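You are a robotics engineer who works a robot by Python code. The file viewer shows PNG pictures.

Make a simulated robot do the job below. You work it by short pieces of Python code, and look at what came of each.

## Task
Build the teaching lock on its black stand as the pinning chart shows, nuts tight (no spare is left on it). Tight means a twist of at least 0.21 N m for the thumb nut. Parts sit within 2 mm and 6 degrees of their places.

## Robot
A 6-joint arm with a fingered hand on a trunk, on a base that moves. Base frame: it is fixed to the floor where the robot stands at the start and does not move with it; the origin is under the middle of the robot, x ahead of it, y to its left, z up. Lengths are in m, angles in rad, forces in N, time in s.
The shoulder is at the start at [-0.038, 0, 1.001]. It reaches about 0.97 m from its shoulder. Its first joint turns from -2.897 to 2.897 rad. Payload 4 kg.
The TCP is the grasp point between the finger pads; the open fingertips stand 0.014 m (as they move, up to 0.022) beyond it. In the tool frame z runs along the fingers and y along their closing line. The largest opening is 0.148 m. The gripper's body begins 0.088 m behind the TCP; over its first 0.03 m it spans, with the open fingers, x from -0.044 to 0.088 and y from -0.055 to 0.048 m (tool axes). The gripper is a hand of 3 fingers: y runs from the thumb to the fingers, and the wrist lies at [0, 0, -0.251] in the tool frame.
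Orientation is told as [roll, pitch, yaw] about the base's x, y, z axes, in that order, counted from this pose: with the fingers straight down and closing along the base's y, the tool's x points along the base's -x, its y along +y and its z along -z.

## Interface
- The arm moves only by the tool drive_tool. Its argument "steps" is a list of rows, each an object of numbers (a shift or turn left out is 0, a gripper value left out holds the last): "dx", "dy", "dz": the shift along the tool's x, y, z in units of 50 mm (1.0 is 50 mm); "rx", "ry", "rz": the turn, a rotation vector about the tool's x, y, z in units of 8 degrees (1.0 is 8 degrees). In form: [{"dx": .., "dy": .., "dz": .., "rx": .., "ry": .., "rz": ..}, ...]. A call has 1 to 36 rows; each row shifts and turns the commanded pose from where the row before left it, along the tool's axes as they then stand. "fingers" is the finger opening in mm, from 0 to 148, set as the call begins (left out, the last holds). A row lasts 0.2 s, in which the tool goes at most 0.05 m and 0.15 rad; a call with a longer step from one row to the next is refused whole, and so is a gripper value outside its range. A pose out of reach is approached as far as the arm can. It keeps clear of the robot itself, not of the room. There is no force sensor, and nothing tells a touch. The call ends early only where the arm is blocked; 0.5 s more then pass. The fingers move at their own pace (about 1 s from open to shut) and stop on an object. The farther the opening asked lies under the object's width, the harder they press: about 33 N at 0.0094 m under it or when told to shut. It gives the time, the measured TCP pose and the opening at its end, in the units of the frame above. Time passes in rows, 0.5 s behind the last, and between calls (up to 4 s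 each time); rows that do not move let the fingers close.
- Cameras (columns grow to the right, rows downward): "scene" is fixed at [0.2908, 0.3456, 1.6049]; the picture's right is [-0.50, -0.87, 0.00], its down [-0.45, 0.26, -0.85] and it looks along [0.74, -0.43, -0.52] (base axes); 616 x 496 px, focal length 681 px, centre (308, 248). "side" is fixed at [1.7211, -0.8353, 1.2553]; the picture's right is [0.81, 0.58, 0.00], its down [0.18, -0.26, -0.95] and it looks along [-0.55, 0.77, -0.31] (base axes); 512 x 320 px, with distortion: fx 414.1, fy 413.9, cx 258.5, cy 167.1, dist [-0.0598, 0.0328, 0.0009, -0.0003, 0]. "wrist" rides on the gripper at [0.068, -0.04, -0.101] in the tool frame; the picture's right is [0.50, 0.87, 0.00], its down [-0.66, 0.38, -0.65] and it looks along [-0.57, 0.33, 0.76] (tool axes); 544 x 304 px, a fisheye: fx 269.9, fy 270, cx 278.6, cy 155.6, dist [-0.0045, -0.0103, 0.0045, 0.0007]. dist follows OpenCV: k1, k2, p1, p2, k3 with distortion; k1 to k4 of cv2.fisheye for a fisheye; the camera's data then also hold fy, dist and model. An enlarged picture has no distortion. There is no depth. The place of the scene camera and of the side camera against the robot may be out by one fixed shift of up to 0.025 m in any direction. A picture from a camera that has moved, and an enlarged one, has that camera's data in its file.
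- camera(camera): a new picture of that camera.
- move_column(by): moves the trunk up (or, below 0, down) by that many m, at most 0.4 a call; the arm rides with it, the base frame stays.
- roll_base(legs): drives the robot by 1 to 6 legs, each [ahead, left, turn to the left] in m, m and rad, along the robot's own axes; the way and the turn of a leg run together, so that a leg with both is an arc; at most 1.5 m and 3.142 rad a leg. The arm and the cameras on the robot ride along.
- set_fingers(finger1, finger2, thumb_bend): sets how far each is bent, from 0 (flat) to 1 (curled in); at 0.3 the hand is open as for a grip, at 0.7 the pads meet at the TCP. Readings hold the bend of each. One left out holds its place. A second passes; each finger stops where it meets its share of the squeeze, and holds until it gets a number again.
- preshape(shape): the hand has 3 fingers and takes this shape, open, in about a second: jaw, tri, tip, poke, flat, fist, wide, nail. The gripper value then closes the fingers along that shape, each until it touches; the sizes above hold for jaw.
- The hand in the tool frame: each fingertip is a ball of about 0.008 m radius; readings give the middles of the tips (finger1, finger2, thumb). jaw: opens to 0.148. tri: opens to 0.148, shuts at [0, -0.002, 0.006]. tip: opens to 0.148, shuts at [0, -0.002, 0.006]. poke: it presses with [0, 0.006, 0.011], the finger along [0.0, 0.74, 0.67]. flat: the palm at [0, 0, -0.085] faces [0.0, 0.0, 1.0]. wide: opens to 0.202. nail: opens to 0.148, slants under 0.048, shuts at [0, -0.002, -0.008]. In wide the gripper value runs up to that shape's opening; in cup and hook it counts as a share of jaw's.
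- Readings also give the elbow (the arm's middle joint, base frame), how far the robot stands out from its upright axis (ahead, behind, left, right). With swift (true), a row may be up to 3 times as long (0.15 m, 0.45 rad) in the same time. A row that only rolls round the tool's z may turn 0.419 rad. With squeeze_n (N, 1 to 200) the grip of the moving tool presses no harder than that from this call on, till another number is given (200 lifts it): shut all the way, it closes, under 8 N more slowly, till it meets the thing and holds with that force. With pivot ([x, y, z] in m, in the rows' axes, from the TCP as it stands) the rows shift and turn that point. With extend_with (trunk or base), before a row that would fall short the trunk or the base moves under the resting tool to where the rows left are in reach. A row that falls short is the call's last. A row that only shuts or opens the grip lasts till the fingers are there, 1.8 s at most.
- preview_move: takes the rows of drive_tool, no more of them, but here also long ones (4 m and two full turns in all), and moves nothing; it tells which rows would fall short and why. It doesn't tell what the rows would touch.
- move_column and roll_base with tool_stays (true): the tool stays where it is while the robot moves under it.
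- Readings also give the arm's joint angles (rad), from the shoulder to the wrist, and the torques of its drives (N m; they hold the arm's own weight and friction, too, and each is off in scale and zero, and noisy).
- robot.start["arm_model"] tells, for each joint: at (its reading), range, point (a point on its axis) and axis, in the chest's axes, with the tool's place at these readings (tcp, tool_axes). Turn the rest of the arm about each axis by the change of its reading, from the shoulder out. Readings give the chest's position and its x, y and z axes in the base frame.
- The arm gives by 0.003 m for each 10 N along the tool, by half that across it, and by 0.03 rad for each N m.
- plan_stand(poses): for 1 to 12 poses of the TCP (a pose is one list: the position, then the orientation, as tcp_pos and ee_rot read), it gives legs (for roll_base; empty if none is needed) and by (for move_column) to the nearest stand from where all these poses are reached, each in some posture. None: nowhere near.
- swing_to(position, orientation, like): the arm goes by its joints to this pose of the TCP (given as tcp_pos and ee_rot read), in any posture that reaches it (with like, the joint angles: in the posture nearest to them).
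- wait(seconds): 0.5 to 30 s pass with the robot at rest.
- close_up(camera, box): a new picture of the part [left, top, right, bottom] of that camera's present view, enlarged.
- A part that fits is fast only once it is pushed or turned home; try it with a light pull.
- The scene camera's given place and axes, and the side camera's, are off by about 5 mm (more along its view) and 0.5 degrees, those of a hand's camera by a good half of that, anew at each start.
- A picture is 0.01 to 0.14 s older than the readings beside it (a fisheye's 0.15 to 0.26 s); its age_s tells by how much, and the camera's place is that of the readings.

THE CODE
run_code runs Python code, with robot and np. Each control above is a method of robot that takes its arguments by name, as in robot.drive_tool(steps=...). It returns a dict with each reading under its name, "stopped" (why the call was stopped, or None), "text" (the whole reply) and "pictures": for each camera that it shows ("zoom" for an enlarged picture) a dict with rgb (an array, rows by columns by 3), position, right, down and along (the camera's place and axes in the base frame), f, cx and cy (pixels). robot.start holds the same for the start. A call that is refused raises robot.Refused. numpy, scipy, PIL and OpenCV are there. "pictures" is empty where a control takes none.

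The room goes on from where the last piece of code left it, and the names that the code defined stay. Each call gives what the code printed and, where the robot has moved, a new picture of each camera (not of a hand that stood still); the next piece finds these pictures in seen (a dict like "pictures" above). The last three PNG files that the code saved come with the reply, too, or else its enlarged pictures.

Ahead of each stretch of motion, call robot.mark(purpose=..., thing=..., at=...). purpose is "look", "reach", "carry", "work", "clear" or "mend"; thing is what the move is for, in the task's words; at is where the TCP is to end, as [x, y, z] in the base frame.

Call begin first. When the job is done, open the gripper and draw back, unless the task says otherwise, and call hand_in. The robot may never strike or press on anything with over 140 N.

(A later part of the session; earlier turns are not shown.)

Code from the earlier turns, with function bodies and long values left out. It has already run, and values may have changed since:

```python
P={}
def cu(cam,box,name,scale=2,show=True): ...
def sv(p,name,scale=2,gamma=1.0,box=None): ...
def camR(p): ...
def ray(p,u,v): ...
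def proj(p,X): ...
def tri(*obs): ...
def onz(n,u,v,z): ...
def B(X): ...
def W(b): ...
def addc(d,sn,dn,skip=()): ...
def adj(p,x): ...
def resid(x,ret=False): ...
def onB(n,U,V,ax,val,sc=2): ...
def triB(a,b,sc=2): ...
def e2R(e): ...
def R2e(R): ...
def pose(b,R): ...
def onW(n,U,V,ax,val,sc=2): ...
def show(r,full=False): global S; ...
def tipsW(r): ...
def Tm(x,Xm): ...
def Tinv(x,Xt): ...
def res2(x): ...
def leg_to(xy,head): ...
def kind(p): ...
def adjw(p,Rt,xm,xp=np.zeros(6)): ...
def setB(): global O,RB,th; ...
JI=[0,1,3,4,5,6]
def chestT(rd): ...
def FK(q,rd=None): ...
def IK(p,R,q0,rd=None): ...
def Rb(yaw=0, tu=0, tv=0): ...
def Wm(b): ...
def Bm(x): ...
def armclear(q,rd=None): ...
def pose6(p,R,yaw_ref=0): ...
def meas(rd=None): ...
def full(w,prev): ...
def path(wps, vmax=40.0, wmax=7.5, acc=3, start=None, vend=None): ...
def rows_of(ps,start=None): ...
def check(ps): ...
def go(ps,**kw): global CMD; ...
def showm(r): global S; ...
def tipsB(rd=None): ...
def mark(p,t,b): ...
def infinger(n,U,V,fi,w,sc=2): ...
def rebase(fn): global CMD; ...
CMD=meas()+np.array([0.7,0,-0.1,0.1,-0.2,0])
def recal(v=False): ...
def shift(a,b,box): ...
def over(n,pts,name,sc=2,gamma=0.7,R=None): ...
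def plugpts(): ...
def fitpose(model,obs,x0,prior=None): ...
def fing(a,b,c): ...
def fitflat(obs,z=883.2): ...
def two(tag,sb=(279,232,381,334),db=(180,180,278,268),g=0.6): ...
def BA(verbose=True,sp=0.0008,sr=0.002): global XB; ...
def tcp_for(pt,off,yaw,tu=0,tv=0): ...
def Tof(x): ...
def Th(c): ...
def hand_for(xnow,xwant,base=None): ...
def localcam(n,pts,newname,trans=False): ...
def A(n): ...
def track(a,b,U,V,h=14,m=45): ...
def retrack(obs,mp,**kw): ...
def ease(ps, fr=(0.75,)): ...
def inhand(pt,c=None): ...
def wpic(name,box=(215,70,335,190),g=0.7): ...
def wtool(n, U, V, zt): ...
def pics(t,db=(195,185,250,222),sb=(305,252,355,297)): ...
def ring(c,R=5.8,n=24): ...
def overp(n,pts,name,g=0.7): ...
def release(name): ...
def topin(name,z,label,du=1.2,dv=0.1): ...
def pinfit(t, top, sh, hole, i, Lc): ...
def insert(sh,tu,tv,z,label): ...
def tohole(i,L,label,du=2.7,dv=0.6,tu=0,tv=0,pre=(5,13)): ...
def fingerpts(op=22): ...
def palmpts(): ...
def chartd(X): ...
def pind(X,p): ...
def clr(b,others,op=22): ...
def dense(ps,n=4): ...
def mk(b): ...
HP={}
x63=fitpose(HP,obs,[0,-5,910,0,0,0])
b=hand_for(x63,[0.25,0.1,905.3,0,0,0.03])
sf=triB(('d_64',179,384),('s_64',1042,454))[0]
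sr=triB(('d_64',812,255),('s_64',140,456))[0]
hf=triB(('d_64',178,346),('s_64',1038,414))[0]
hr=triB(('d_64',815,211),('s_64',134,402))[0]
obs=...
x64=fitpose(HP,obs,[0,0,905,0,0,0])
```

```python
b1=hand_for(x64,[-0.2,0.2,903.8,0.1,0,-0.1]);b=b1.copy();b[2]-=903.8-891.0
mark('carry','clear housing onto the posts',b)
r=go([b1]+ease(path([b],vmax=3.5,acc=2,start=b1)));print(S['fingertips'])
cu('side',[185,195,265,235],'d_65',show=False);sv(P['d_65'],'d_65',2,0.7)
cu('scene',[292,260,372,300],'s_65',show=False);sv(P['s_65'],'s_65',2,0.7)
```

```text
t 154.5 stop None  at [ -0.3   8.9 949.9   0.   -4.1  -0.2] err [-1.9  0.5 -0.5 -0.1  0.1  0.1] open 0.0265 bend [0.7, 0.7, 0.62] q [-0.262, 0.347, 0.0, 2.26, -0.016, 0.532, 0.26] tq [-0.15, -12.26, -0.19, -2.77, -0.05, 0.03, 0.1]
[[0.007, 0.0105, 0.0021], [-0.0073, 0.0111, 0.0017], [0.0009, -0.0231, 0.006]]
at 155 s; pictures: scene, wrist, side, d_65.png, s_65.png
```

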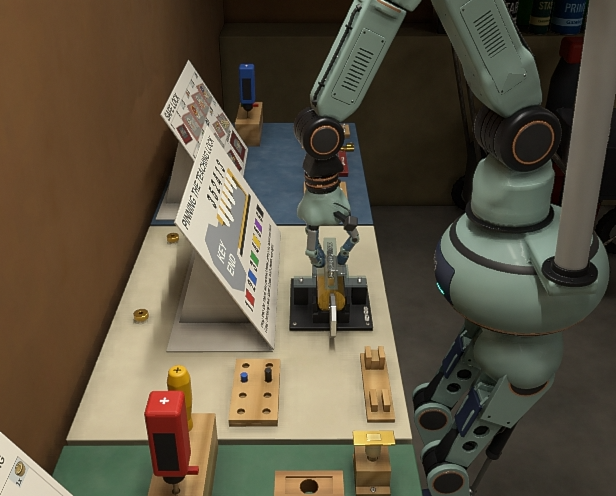

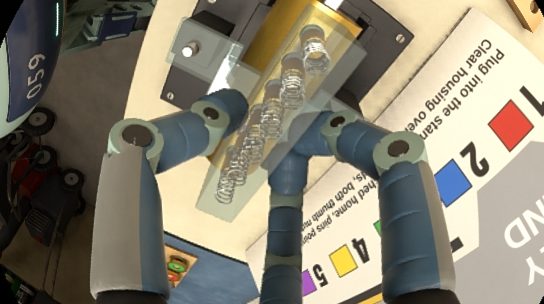

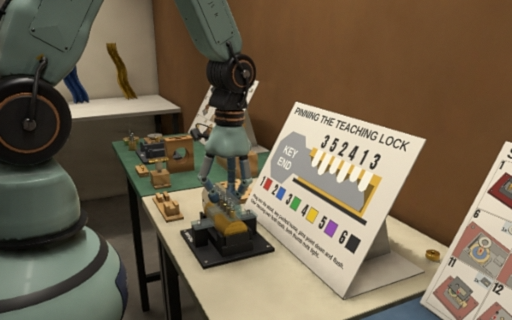

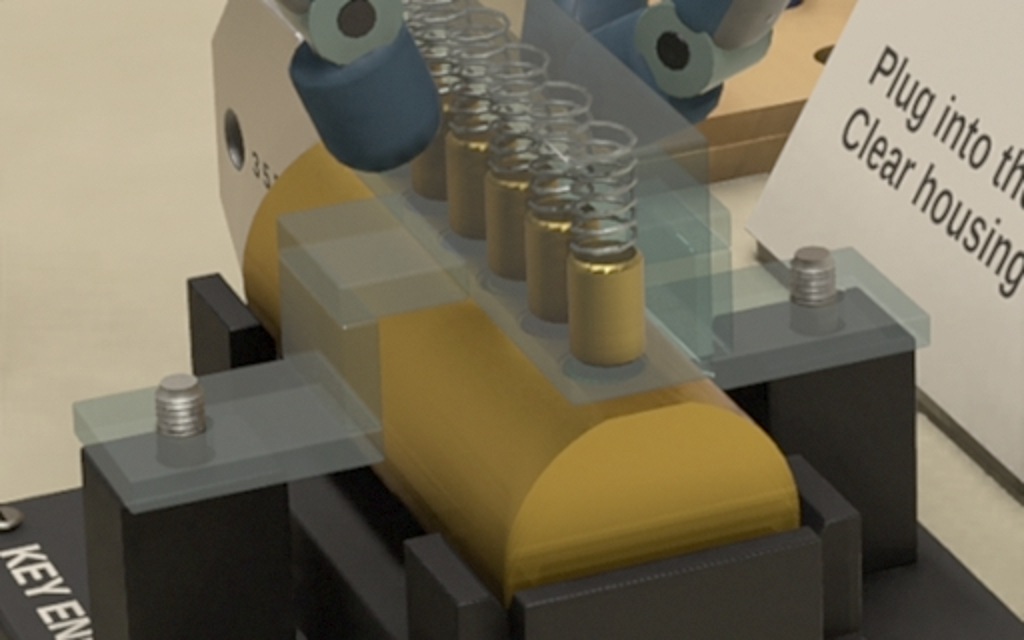

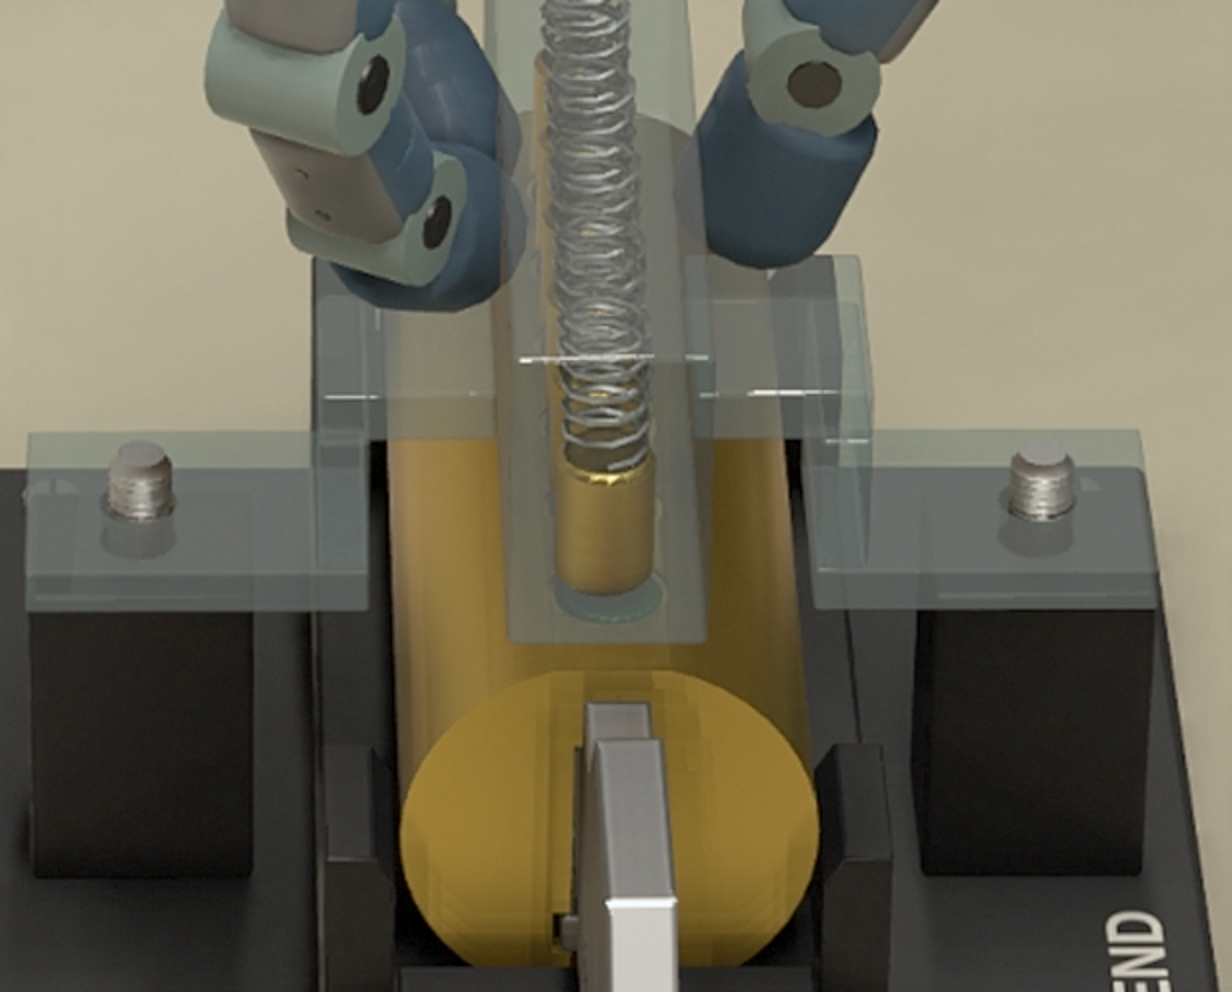

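```python
obs=[('d_65',k,U,V) for k,U,V in [('ft--',73,403),('fb--',75,432),('fb+-',133,512),('ft+-',131,482),('ft++',931,314),('fb++',930,344),('ft-+',853,245)]]
obs+=[('s_65',k,U,V) for k,U,V in [('ft++',28,433),('fb-+',26,611),('ft+-',1140,430),('fb--',1155,609),('b--',707,642),('b-+',510,641)]]
x65=fitpose(HP,obs,[0,0,892,0,0,0])
print(onB('s_65',36,598,0,-11.3),onB('s_64',36,598,0,-11.3),onB('s_64',935,597,0,-11.3))
cu('scene',[125,300,157,332],'s_n2',show=False);sv(P['s_n2'],'s_n2',2,0.7)
cu('scene',[157,222,189,254],'s_n1',show=False);sv(P['s_n1'],'s_n1',2,0.7)
cu('side',[415,240,450,268],'d_n1',show=False);sv(P['d_n1'],'d_n1',2,0.7)
```

```text
pose [  0.2   0.4 891.4  -0.    0.   -0.1] res [ 0.8 -0.2  0.8  0.3  0.5 -0.2  0.6 -0.6 -1.8  0.3 -1.2 -0.1 -1.4  0.5  1.6 -0.1  1.1 -0.8 -1.6  0.9 -0.3 -0.3 -1.1 -0.3  0.3  0.3]
[-11.3  68.9 890.4] [-11.3  68.9 890.4] [-11.3 -42.2 890.3]
at 155 s; pictures: s_n2.png, s_n1.png, d_n1.png
```

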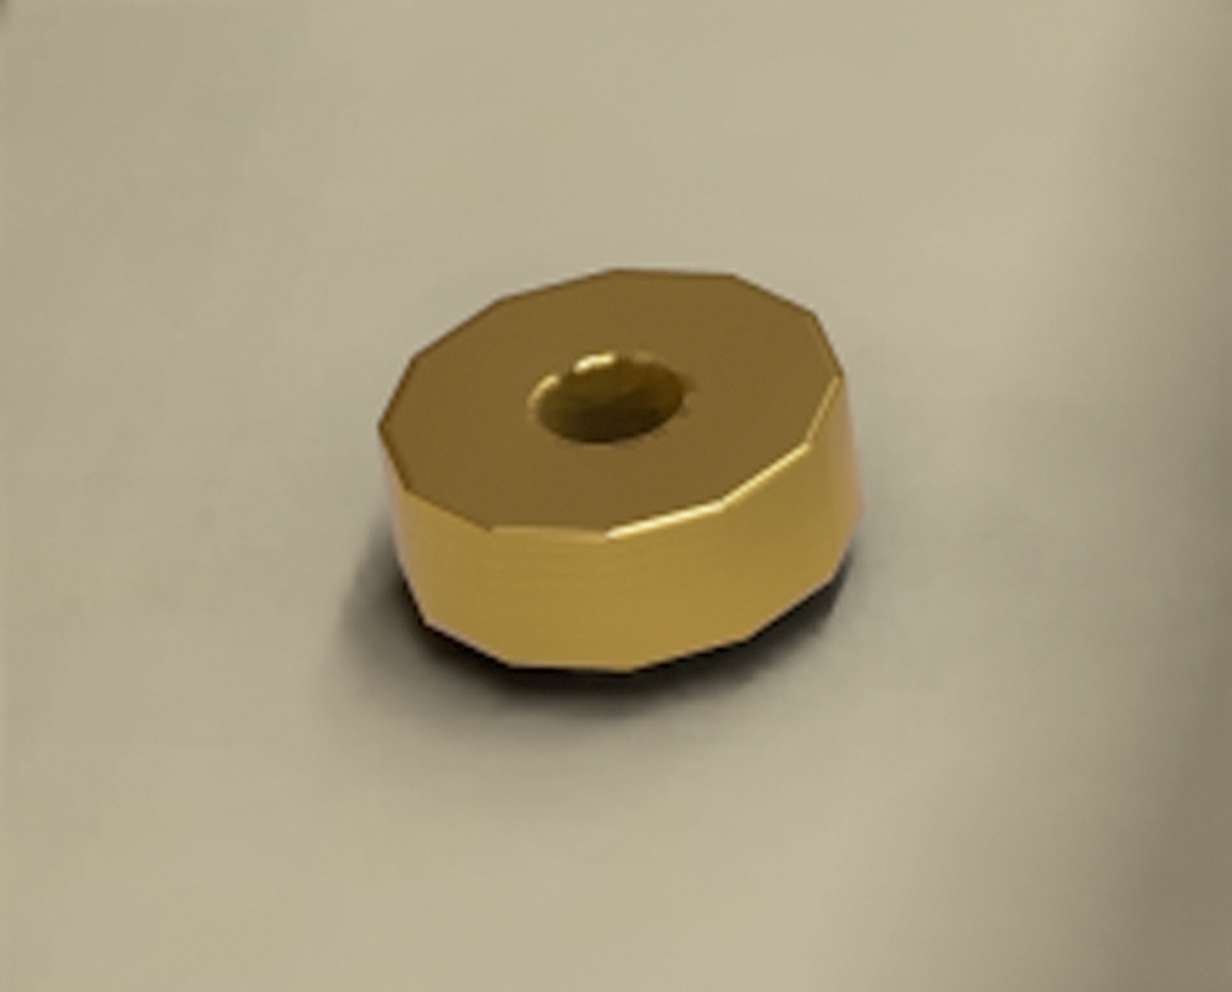

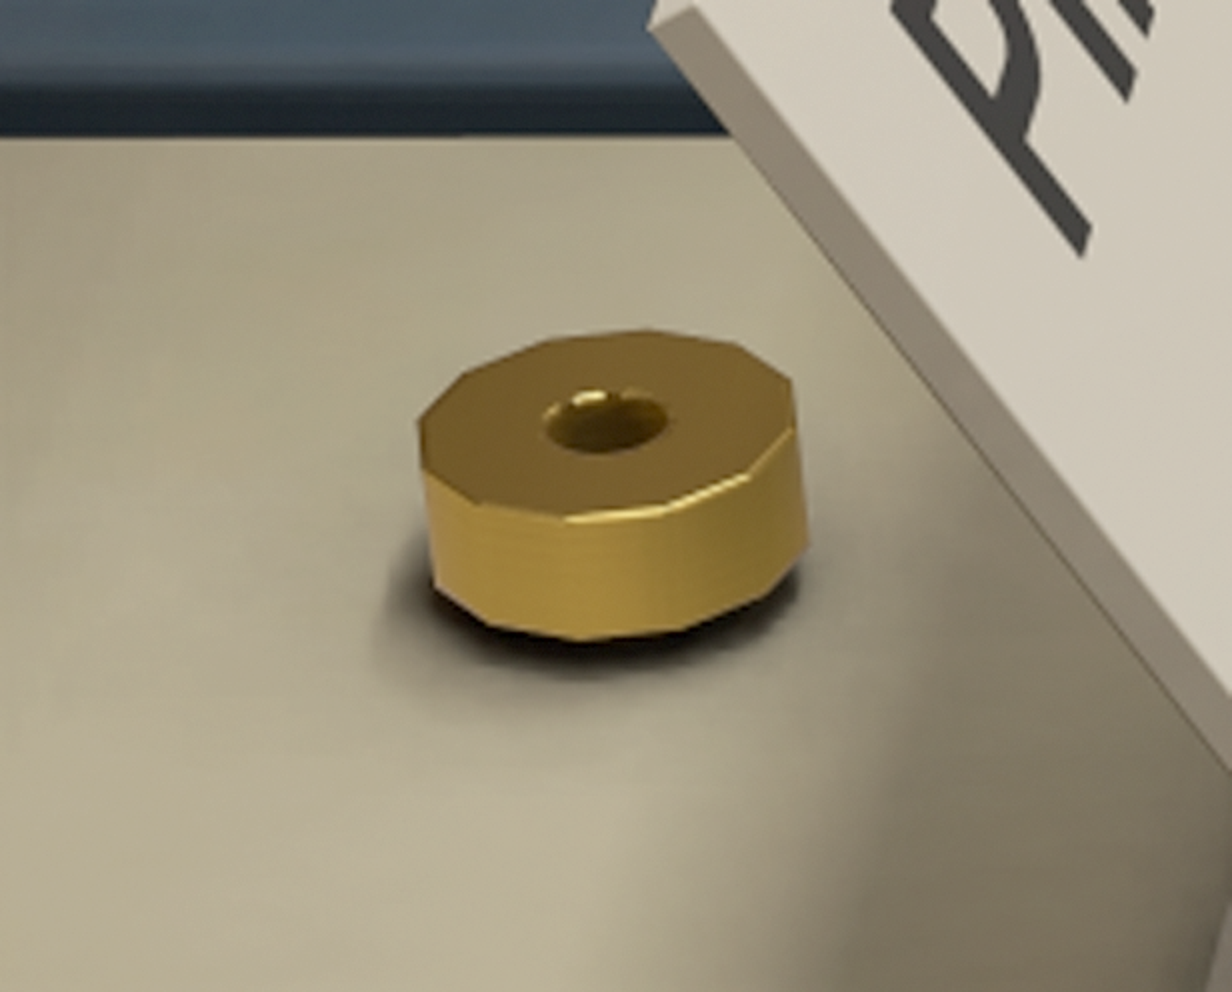

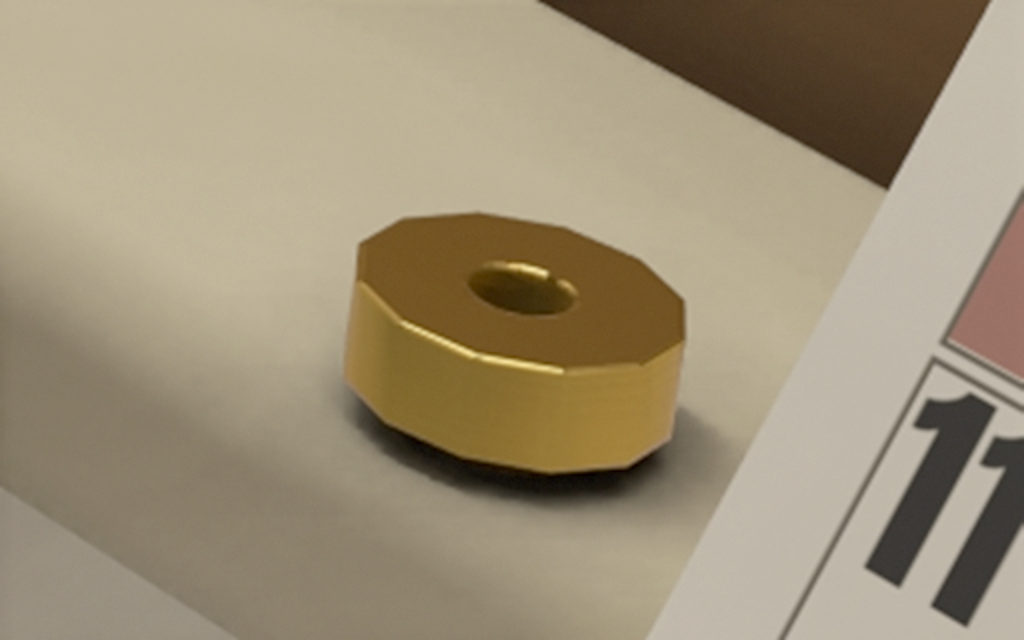

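```python
print(triB(('d_n1',523,288),('s_n1',607,421)))
print('n2',onB('s_n2',611,400,2,852.8))
for U,V in [(607,537),(492,528),(720,510),(380,428),(843,376),(617,269),(733,275)]: print(onB('s_n2',U,V,2,852.8))
print('bottom corner',onB('s_n2',630,671,0,onB('s_n2',607,537,2,852.8)[0]))
print(robot.start['arm_model'])
check([np.array(x,float) for x in [[0,-56,921,0,0,0],[0,-56,915,0,0,0],[19,-76,927,0,0,0],[-19,-76,927,0,0,0],[-28,-67,927,0,0,0],[-19,-76,927,0,-4,0],[0,56,921,60,0,0],[0,56,921,-60,0,0]]])
```

```text
(array([248.9, 346.4, 852. ]), np.float64(0.25))
n2 [-43.1 358.8 852.8]
[-56.8 356.2 852.8]
[-55.9 363.4 852.8]
[-54.2 350.  852.8]
[-45.8 372.2 852.8]
[-40.7 345.1 852.8]
[-29.6 361.1 852.8]
[-30.3 353.9 852.8]
bottom corner [-56.8 356.1 842.6]
{'at': [0.32481, -0.02548, 0.0, 1.80415, 0.06772, 1.17635, -1.91585], 'range': [[-2.86234, 2.86234], [-1.46608, 2.05949], [0.0, 0.0], [0.03491, 2.56563], [-2.86234, 2.86234], [-2.00713, 2.00713], [-3.00197, 3.00197]], 'point': [[0.03, 0.0, -0.1675], [0.03, 0.0, 0.0], [0.0273, 0.0009, 0.1123], [0.057, -0.0091, 0.3752], [0.167, -0.0461, 0.3896], [0.3849, -0.1195, 0.3411], [0.3986, -0.1195, 0.2725]], 'axis': [[0.0, 0.0, -1.0], [0.3192, 0.9477, 0.0], [0.0, 0.0, 0.0], [0.3192, 0.9477, 0.0], [0.9273, -0.3123, -0.2064], [0.3317, 0.941, 0.0663], [0.196, 0.0, -0.9806]], 'slides': [False, False, False, False, False, False, False], 'tcp': [0.434, -0.1196, 0.0953], 'tool_axes': [[-0.9806, 0.0, -0.196], [0.0, 1.0, 0.0], [0.196, 0.0, -0.9806]]}
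[  0. -56. 921.   0.   0.   0.] [-0.33  0.32  2.51 -0.1   0.24  0.41]  317
[  0. -56. 915.   0.   0.   0.] [-0.33  0.34  2.51 -0.11  0.22  0.42]  315
[ 19. -76. 927.   0.   0.   0.] [-0.28  0.27  2.59 -0.1   0.22  0.36]  337
[-19. -76. 927.   0.   0.   0.] [-0.41  0.29  2.55 -0.13  0.24  0.52]  337
[-28. -67. 927.   0.   0.   0.] [-0.43  0.3   2.51 -0.12  0.26  0.53]  329
[-19. -76. 927.   0.  -4.   0.] [-0.39  0.31  2.5  -0.01  0.33  0.38]  320
[  0.  56. 921.  60.   0.   0.] [-0.24  0.47  2.17 -0.04  0.44 -0.78]  209
[  0.  56. 921. -60.   0.   0.] [-0.24  0.47  2.17 -0.04  0.44  1.31]  209
at 155 s; pictures: none, as the robot has not moved
```

```python
def handX(b,op):
    F=np.vstack([fingerpts(op),palmpts()]);return (Th(np.array(b,float))@np.c_[F[:,:3],np.ones(len(F))].T).T[:,:3],F[:,3]
def plated(X,p0,p1,u0,u1):
    p0=np.array(p0,float);d=np.array(p1,float)-p0;L=np.linalg.norm(d);d/=L
    s=np.clip((X[:,1:3]-p0)@d,0,L);q=p0+s[:,None]*d;du=X[:,0]-np.clip(X[:,0],u0,u1);return np.sqrt(du**2+((X[:,1:3]-q)**2).sum(1))
def boxd(X,lo,hi): return np.linalg.norm(X-np.clip(X,lo,hi),axis=1)
def room(b,op):
    X,R_=handX(b,op)
    o=dict(chart=(chartd(X)-R_).min()-2,brace=(plated(X,(283,842),(242,1003),-60,200)-R_).min(),wall=(428-X[:,1]-R_).min(),
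      body=(boxd(X,[-59.2,-11.6,916.7],[59.4,11.9,956])-R_).min(),strap=(boxd(X,[-15.6,-32.4,891],[15.8,32.9,921.4])-R_).min())
    return {k:round(float(v),1) for k,v in o.items()}
def check2(ps,op):
    q=np.array(S['joint angles'])
    for b in ps:
        q,e=IK(Wm(b[:3]),Rb(*b[3:]),q);c,w=armclear(q);print(np.round(b,1),np.round(q[JI],2),'ERR' if e>1e-4 else '',round(c),room(b,op))
N2=np.array([-42.3,358.8,852.4]);N1=np.array([248.7,346.3,852.4])
c=CMD.copy();b=np.array([N2[0]+1,N2[1]+0.5,872,-4,1.5,0])
ps=ease(path([[c[0],c[1]+1,985,0,-3,0],[-10,80,1085,0,0,0],[-25,195,1150,-1,4,0],[-35,295,1153,-2,7,0],[-40,349,1105,-3,6,0],[-41,361,1000,-4,2.5,0],b],vmax=46))
check2(ps,44)
```

```text
[  1.6   8.6 965.1   0.1  -3.7  -0.2] [-0.26  0.31  2.26 -0.01  0.56  0.25]  254 {'chart': 111.9, 'brace': 184.3, 'wall': 362.1, 'body': 2.6, 'strap': 25.3}
[  1.5  10.7 994.4   0.   -2.7   0. ] [-0.26  0.24  2.25 -0.01  0.63  0.26]  271 {'chart': 124.7, 'brace': 190.6, 'wall': 361.9, 'body': 22.1, 'strap': 54.1}
[  -1.8   30.1 1033.5    0.    -1.6    0. ] [-0.26  0.18  2.17 -0.02  0.74  0.26]  282 {'chart': 127.2, 'brace': 182.7, 'wall': 344.7, 'body': 59.3, 'strap': 93.9}
[  -6.8   59.4 1066.1    0.    -0.7    0. ] [-0.26  0.18  2.05 -0.02  0.85  0.26]  286 {'chart': 117.9, 'brace': 165.0, 'wall': 317.2, 'body': 92.4, 'strap': 126.0}
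[ -11.8   92.  1095.5   -0.     0.5    0. ] [-0.26  0.2   1.92 -0.03  0.94  0.26]  293 {'chart': 104.3, 'brace': 147.6, 'wall': 286.7, 'body': 128.5, 'strap': 156.8}
[ -16.6  126.7 1122.3   -0.3    1.7    0. ] [-0.25  0.24  1.78 -0.03  1.02  0.26]  301 {'chart': 87.4, 'brace': 138.3, 'wall': 254.0, 'body': 166.7, 'strap': 190.5}
[ -21.5  165.2 1143.1   -0.7    3.     0. ] [-0.25  0.3   1.62 -0.03  1.1   0.26]  307 {'chart': 64.2, 'brace': 134.8, 'wall': 217.6, 'body': 204.0, 'strap': 223.6}
[ -26.4  208.1 1150.7   -1.1    4.5    0. ] [-0.24  0.39  1.46 -0.04  1.14  0.26]  304 {'chart': 35.5, 'brace': 130.9, 'wall': 177.0, 'body': 236.1, 'strap': 251.0}
[ -30.9  252.  1152.3   -1.5    6.1    0. ] [-0.23  0.5   1.28 -0.04  1.19  0.26]  300 {'chart': 32.6, 'brace': 128.5, 'wall': 135.9, 'body': 268.2, 'strap': 278.5}
[ -35.1  295.9 1153.    -2.     7.     0. ] [-0.23  0.63  1.06 -0.04  1.26  0.26]  299 {'chart': 26.6, 'brace': 128.8, 'wall': 93.5, 'body': 302.7, 'strap': 309.3}
[ -38.5  332.9 1131.    -2.6    6.6    0. ] [-0.22  0.78  0.83 -0.04  1.34  0.25]  281 {'chart': 38.3, 'brace': 119.7, 'wall': 55.8, 'body': 319.8, 'strap': 324.0}
[ -40.2  352.  1092.1   -3.2    5.6    0. ] [-0.21  0.9   0.72 -0.04  1.35  0.26]  246 {'chart': 30.2, 'brace': 99.9, 'wall': 35.1, 'body': 314.0, 'strap': 317.9}
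[ -40.7  358.5 1048.4   -3.7    3.9    0. ] [-0.21  0.99  0.67 -0.03  1.34  0.26]  207 {'chart': 34.7, 'brace': 80.9, 'wall': 25.9, 'body': 301.0, 'strap': 300.1}
[ -41.   361.  1004.4   -4.     2.6    0. ] [-0.21  1.06  0.66 -0.02  1.31  0.27]  169 {'chart': 43.0, 'brace': 58.6, 'wall': 21.2, 'body': 289.3, 'strap': 283.2}
[-41.1 360.9 960.3  -4.    2.    0. ] [-0.2   1.11  0.68 -0.02  1.25  0.27]  132 {'chart': 53.1, 'brace': 44.0, 'wall': 20.4, 'body': 280.1, 'strap': 268.5}
[-41.3 360.5 916.1  -4.    1.6   0. ] [-0.2   1.17  0.68 -0.02  1.19  0.27]  95 {'chart': 66.3, 'brace': 33.0, 'wall': 20.2, 'body': 276.8, 'strap': 259.5}
[-41.3 359.8 886.7  -4.    1.5   0. ] [-0.2   1.22  0.67 -0.02  1.15  0.27]  70 {'chart': 80.3, 'brace': 25.2, 'wall': 20.7, 'body': 276.2, 'strap': 256.9}
[-41.3 359.4 875.7  -4.    1.5   0. ] [-0.2   1.23  0.67 -0.02  1.14  0.27]  61 {'chart': 85.5, 'brace': 22.1, 'wall': 21.1, 'body': 275.8, 'strap': 256.4}
[-41.3 359.3 872.   -4.    1.5   0. ] [-0.2   1.24  0.67 -0.02  1.13  0.27]  58 {'chart': 87.2, 'brace': 21.1, 'wall': 21.2, 'body': 275.7, 'strap': 256.3}
at 155 s; pictures: none, as the robot has not moved
```

```python
c=CMD.copy();mark('clear','clear housing',c+[0,0,6,0,0,0])
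r=go([c,c,c+[0,0,3,0,0,0]],fingers=46)
cu('scene',[292,260,372,300],'s_66',show=False);sv(P['s_66'],'s_66',2,0.7);print(S['fingertips'])
ps=ease(path([[c[0],c[1]+1,985,0,-3,0],[-10,80,1085,0,0,0],[-25,195,1150,-1,4,0],[-35,295,1153,-2,7,0],[-40,349,1105,-3,6,0],[-41,361,1000,-4,2.5,0],b],vmax=46))
mark('reach','thumb nut',[b[0],b[1],857]);r=go(ps)
wpic('w67',box=(190,40,370,220))
cu('scene',[90,150,250,345],'s_67',show=False);sv(P['s_67'],'s_67',2,0.7)
```

```text
t 156.0 stop None  at [  0.6   8.1 953.5   0.   -4.1  -0.2] err [-1.  -0.3  0.1 -0.1  0.1  0.1] open 0.047 bend [0.58, 0.58, 0.57] q [-0.264, 0.342, 0.0, 2.26, -0.014, 0.538, 0.26] tq [-0.09, -11.87, -0.16, -2.65, -0.02, 0.14, 0.03]
[[0.0268, 0.0163, 0.0056], [-0.0274, 0.0164, 0.0064], [-0.0003, -0.0307, 0.0053]]
t 160.3 stop None  at [-42.2 359.6 871.6  -4.1   1.7   0.1] err [-0.9  0.3 -0.4 -0.1  0.2  0.1] open 0.047 bend [0.58, 0.58, 0.57] q [-0.202, 1.23, 0.0, 0.686, -0.023, 1.124, 0.269] tq [-0.13, -23.7, -0.22, -4.46, -0.04, -0.19, 0.03]
at 160 s; pictures: scene, wrist, side, s_66.png, w67.png, s_67.png
```

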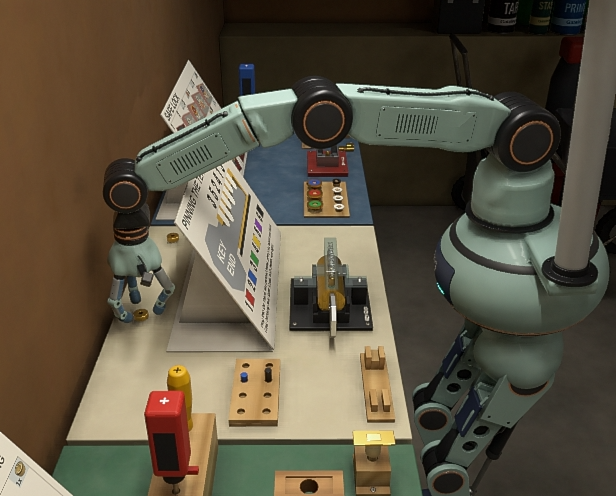

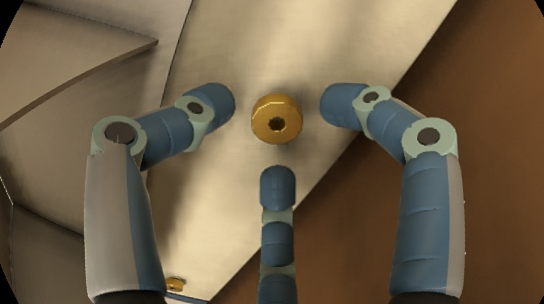

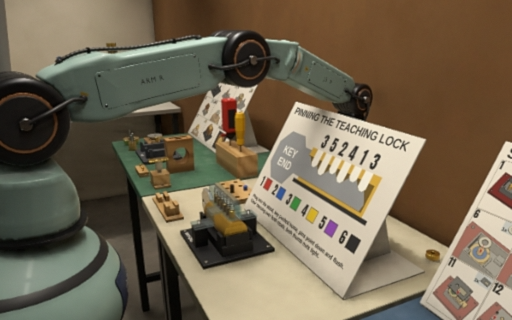

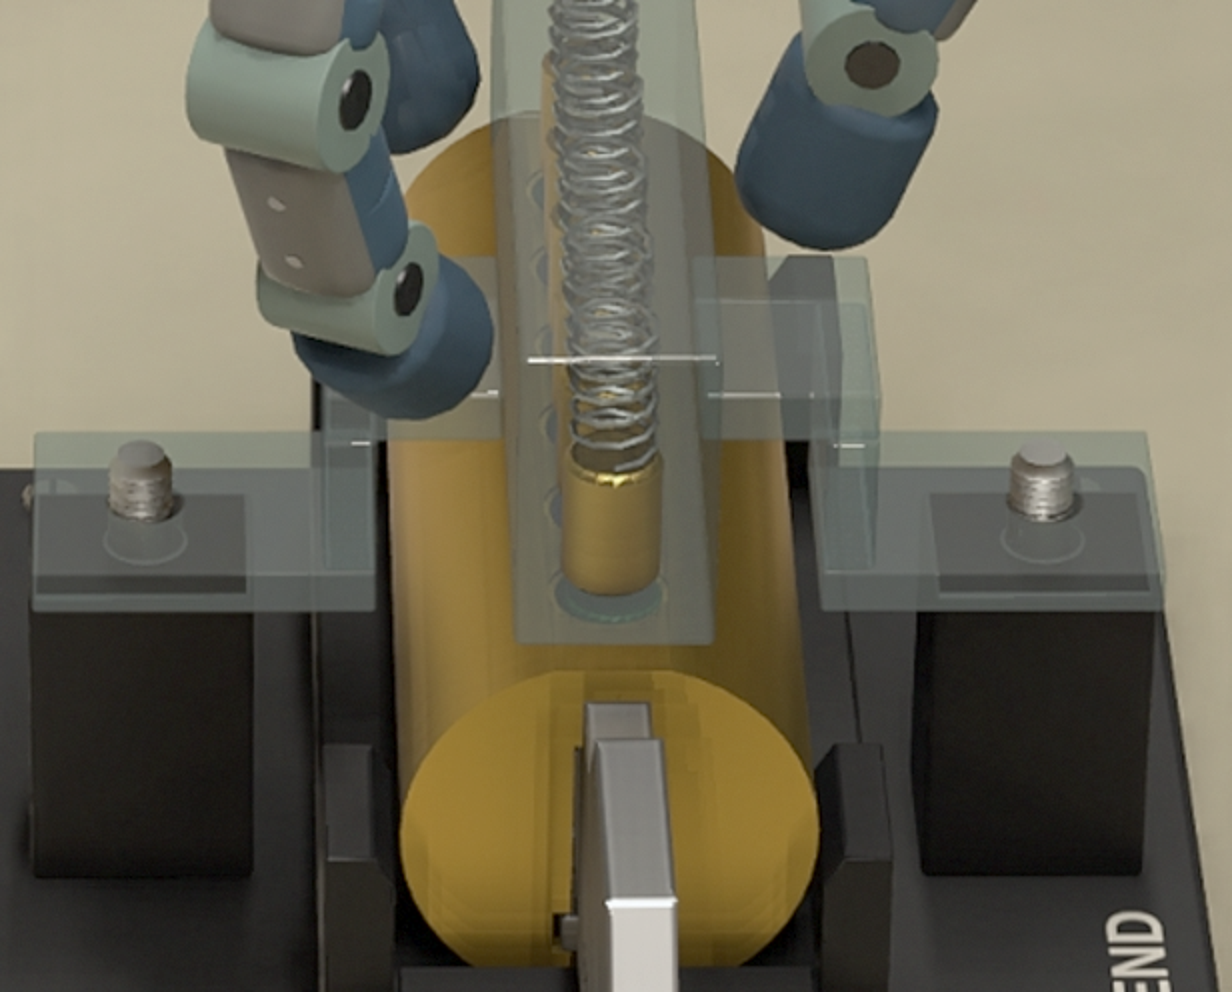

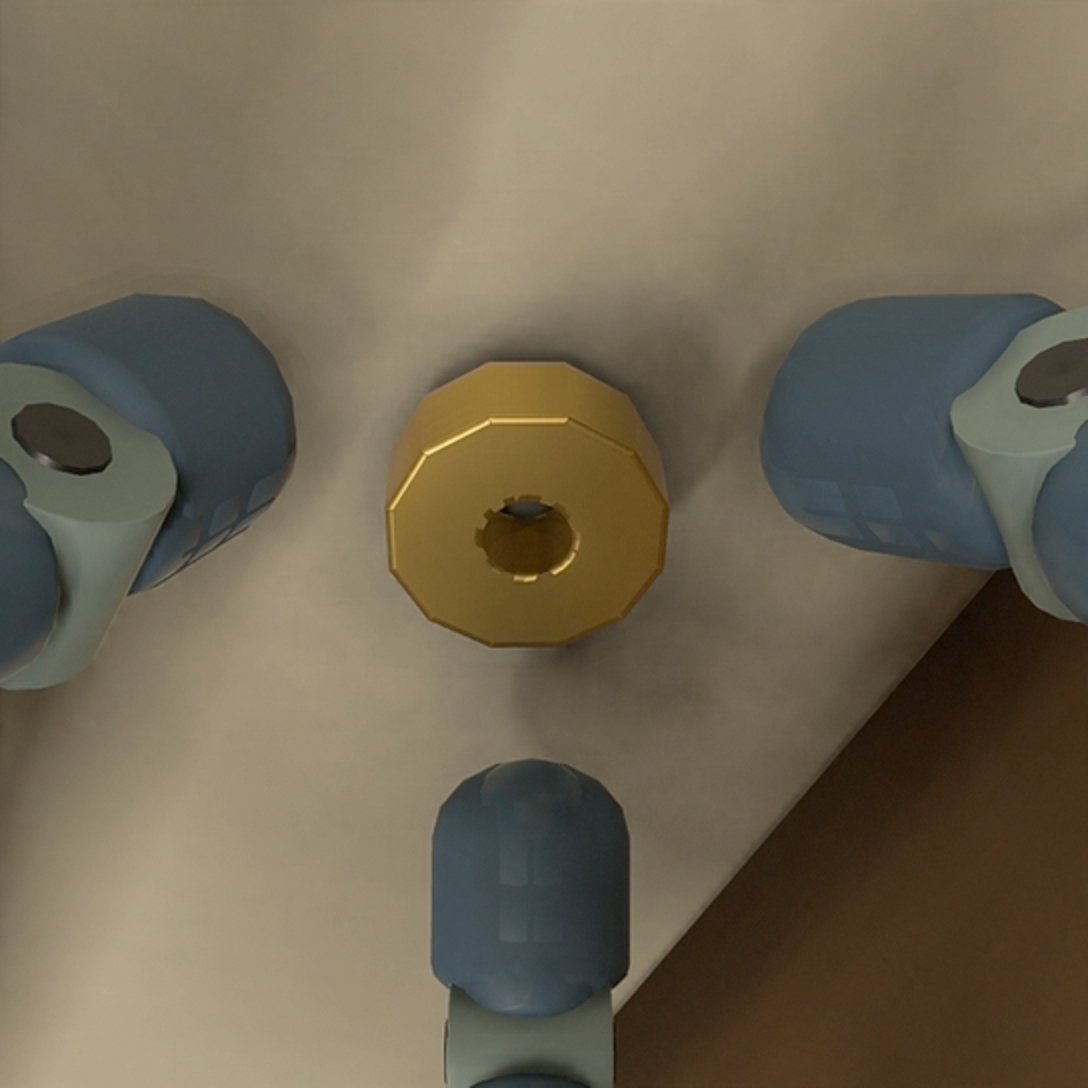

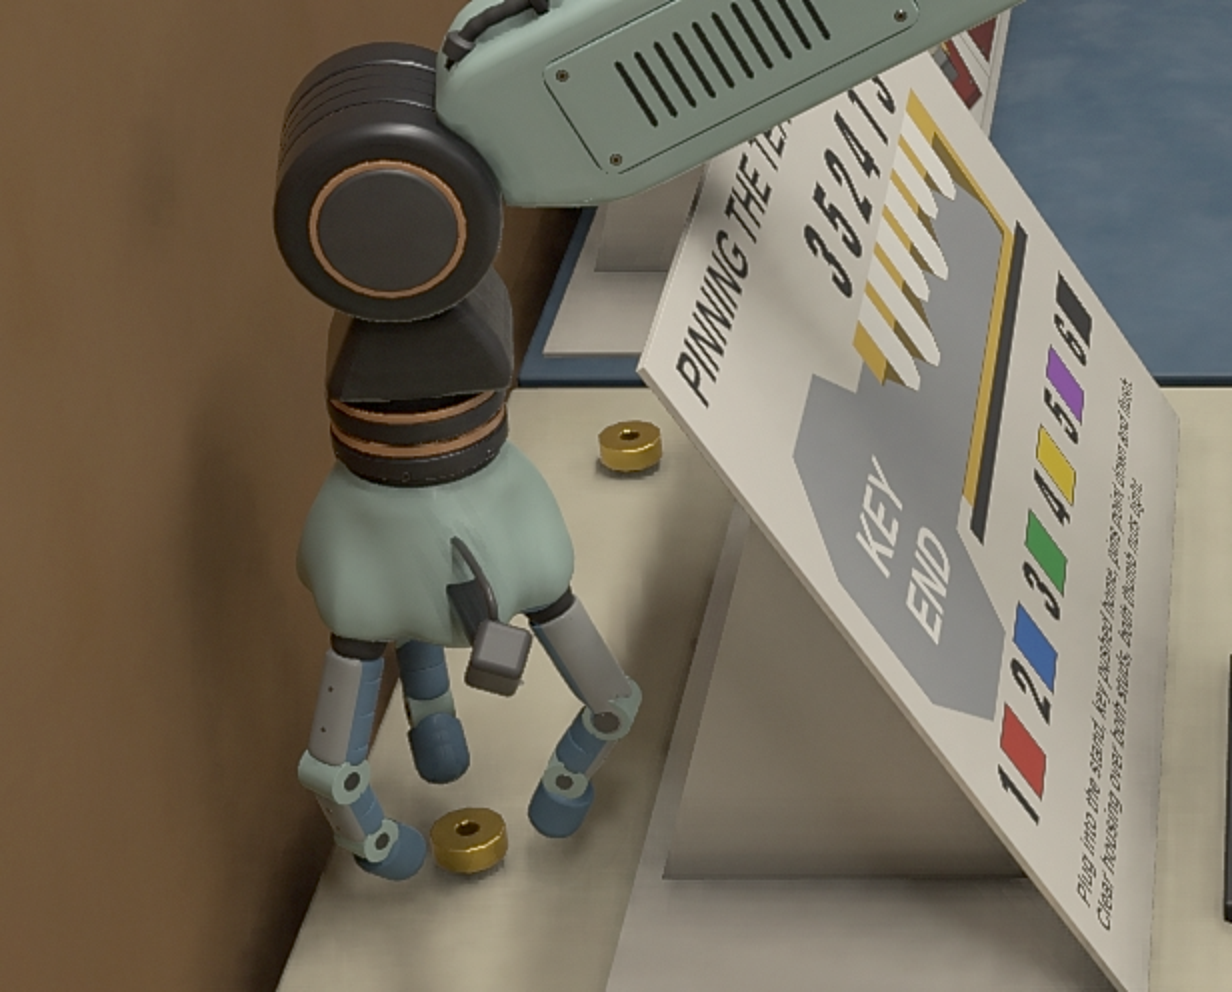

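```python
print(wtool('w67',528,538,19.2), onB('w67',528,538,2,852.4))
NP={i:np.array([14*np.cos(np.radians(15+30*i)),14*np.sin(np.radians(15+30*i)),0]) for i in range(12)}
for U,V in [(491,420),(569,420),(637,454),(667,510),(662,570),(622,620),(562,645),(492,645),(430,618),(391,569),(389,509),(422,454)]: print(onB('w67',U,V,2,852.4),end=' ')
cu('side',[290,50,390,125],'d_67',show=False);sv(P['d_67'],'d_67',2,0.8)
cu('scene',[140,130,240,210],'s_67b',show=False);sv(P['s_67b'],'s_67b',2,0.8)
print(armclear(np.array(S['joint angles'])))
```

```text
[-0.38 -0.56 19.2 ] [-41.9 359.6 852.4]
[-52.2 350.7 852.4] [-55.3 357.2 852.4] [-54.8 364.6 852.4] [-50.5 370.3 852.4] [-44.1 373.4 852.4] [-36.8 372.8 852.4] [-31.2 368.7 852.4] [-28.2 362.1 852.4] [-28.8 354.8 852.4] [-32.8 348.9 852.4] [-39.3 346.  852.4] [-46.2 346.4 852.4] (np.float64(59.32412718827095), array([ -40.8468,  351.626 , 1123.7493]))
at 160 s; pictures: d_67.png, s_67b.png
```

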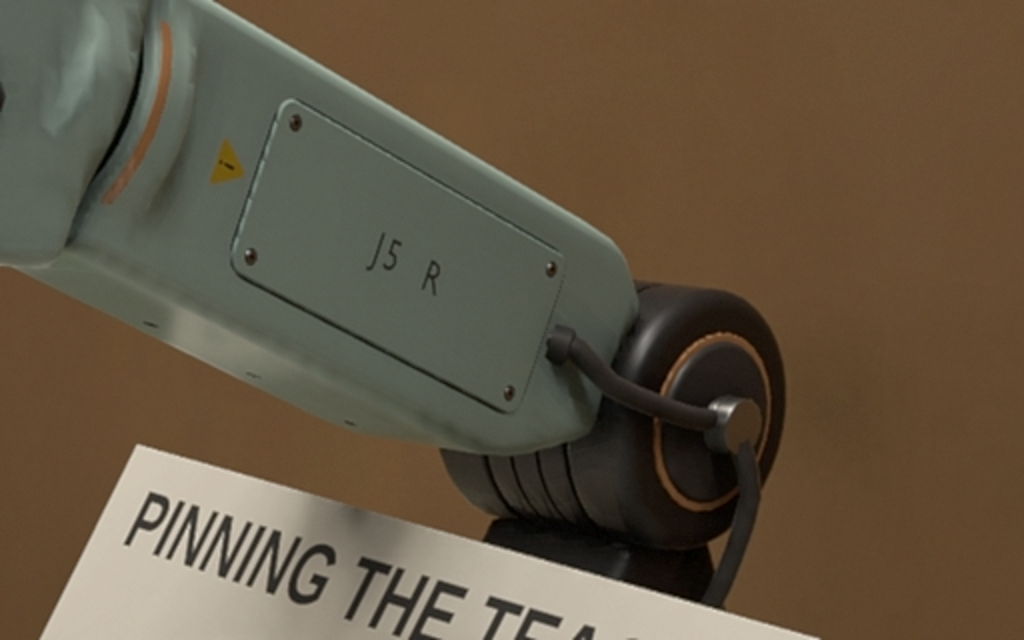

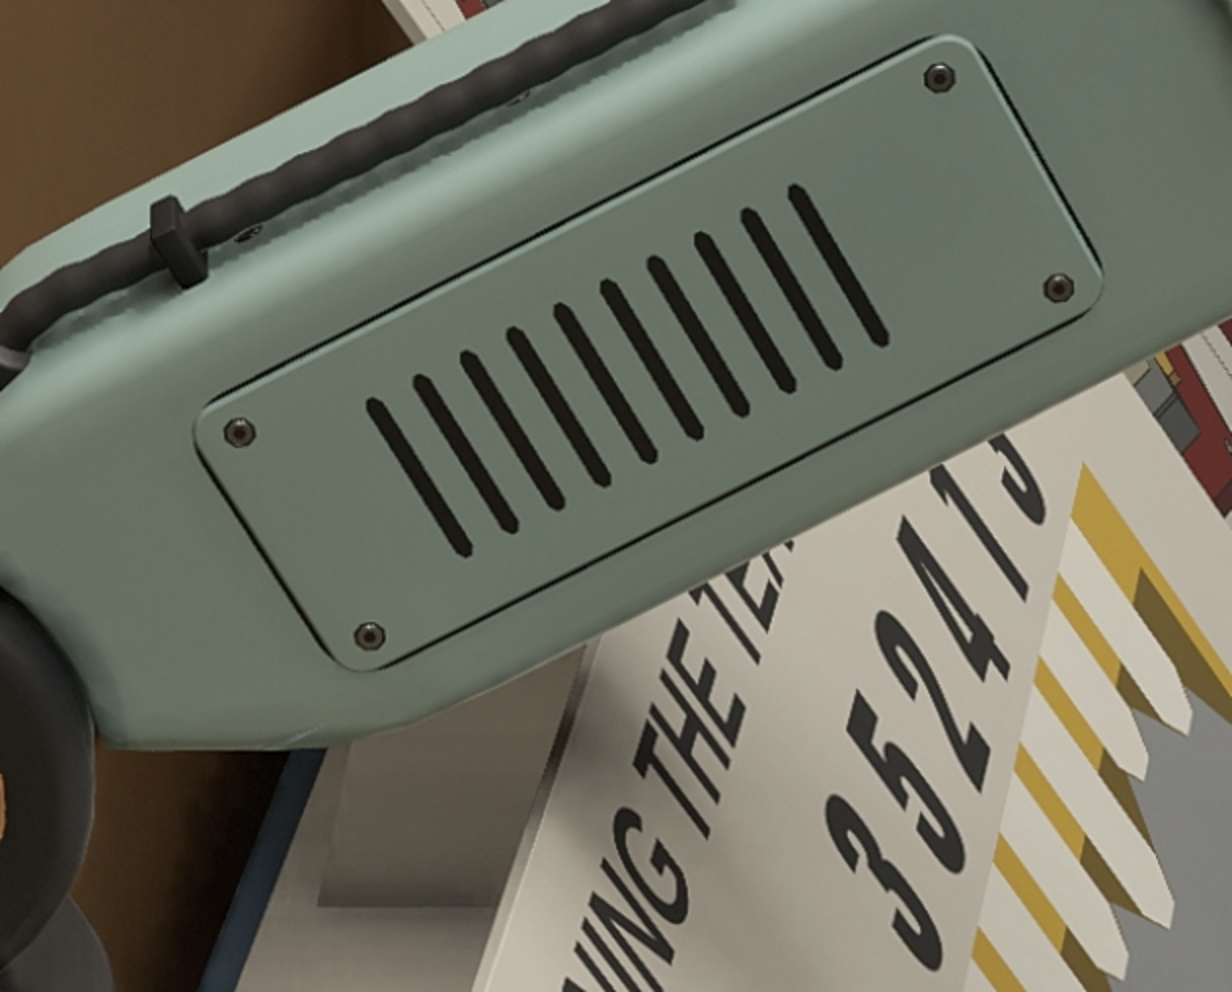

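```python
b=np.array([CMD[0]+1.3,CMD[1]+0.3,857.3,-4,0,0]);mark('reach','thumb nut',b)
r=go(path([b],vmax=7,acc=2))
r=go([b]*4,fingers=20,squeeze_n=14);print(S['fingertips'])
wpic('w68',box=(215,70,345,200))
cu('scene',[110,280,170,335],'s_68',show=False);sv(P['s_68'],'s_68',2,0.7)
cu('side',[290,50,390,125],'d_68',show=False);sv(P['d_68'],'d_68',2,0.8)
```

```text
t 161.4 stop None  at [-42.1 359.5 857.   -4.1   0.3   0.1] err [-2.1 -0.1 -0.3 -0.1  0.3  0.1] open 0.047 bend [0.58, 0.58, 0.57] q [-0.201, 1.292, 0.0, 0.604, -0.016, 1.168, 0.264] tq [-0.3, -24.4, 0.03, -4.34, -0.05, -0.15, 0.03]
t 163.0 stop None  at [-42.1 359.6 857.   -4.1   0.5   0.1] err [-2.1  0.  -0.3 -0.1  0.5  0.1] open 0.0239 bend [0.65, 0.64, 0.63] q [-0.201, 1.29, 0.0, 0.606, -0.017, 1.168, 0.264] tq [-0.28, -24.35, 0.04, -4.74, -0.06, -0.04, 0.04]
[[0.0162, 0.0077, 0.0049], [-0.0174, 0.0088, 0.0061], [0.0001, -0.0179, 0.005]]
at 163 s; pictures: scene, wrist, side, w68.png, s_68.png, d_68.png
```

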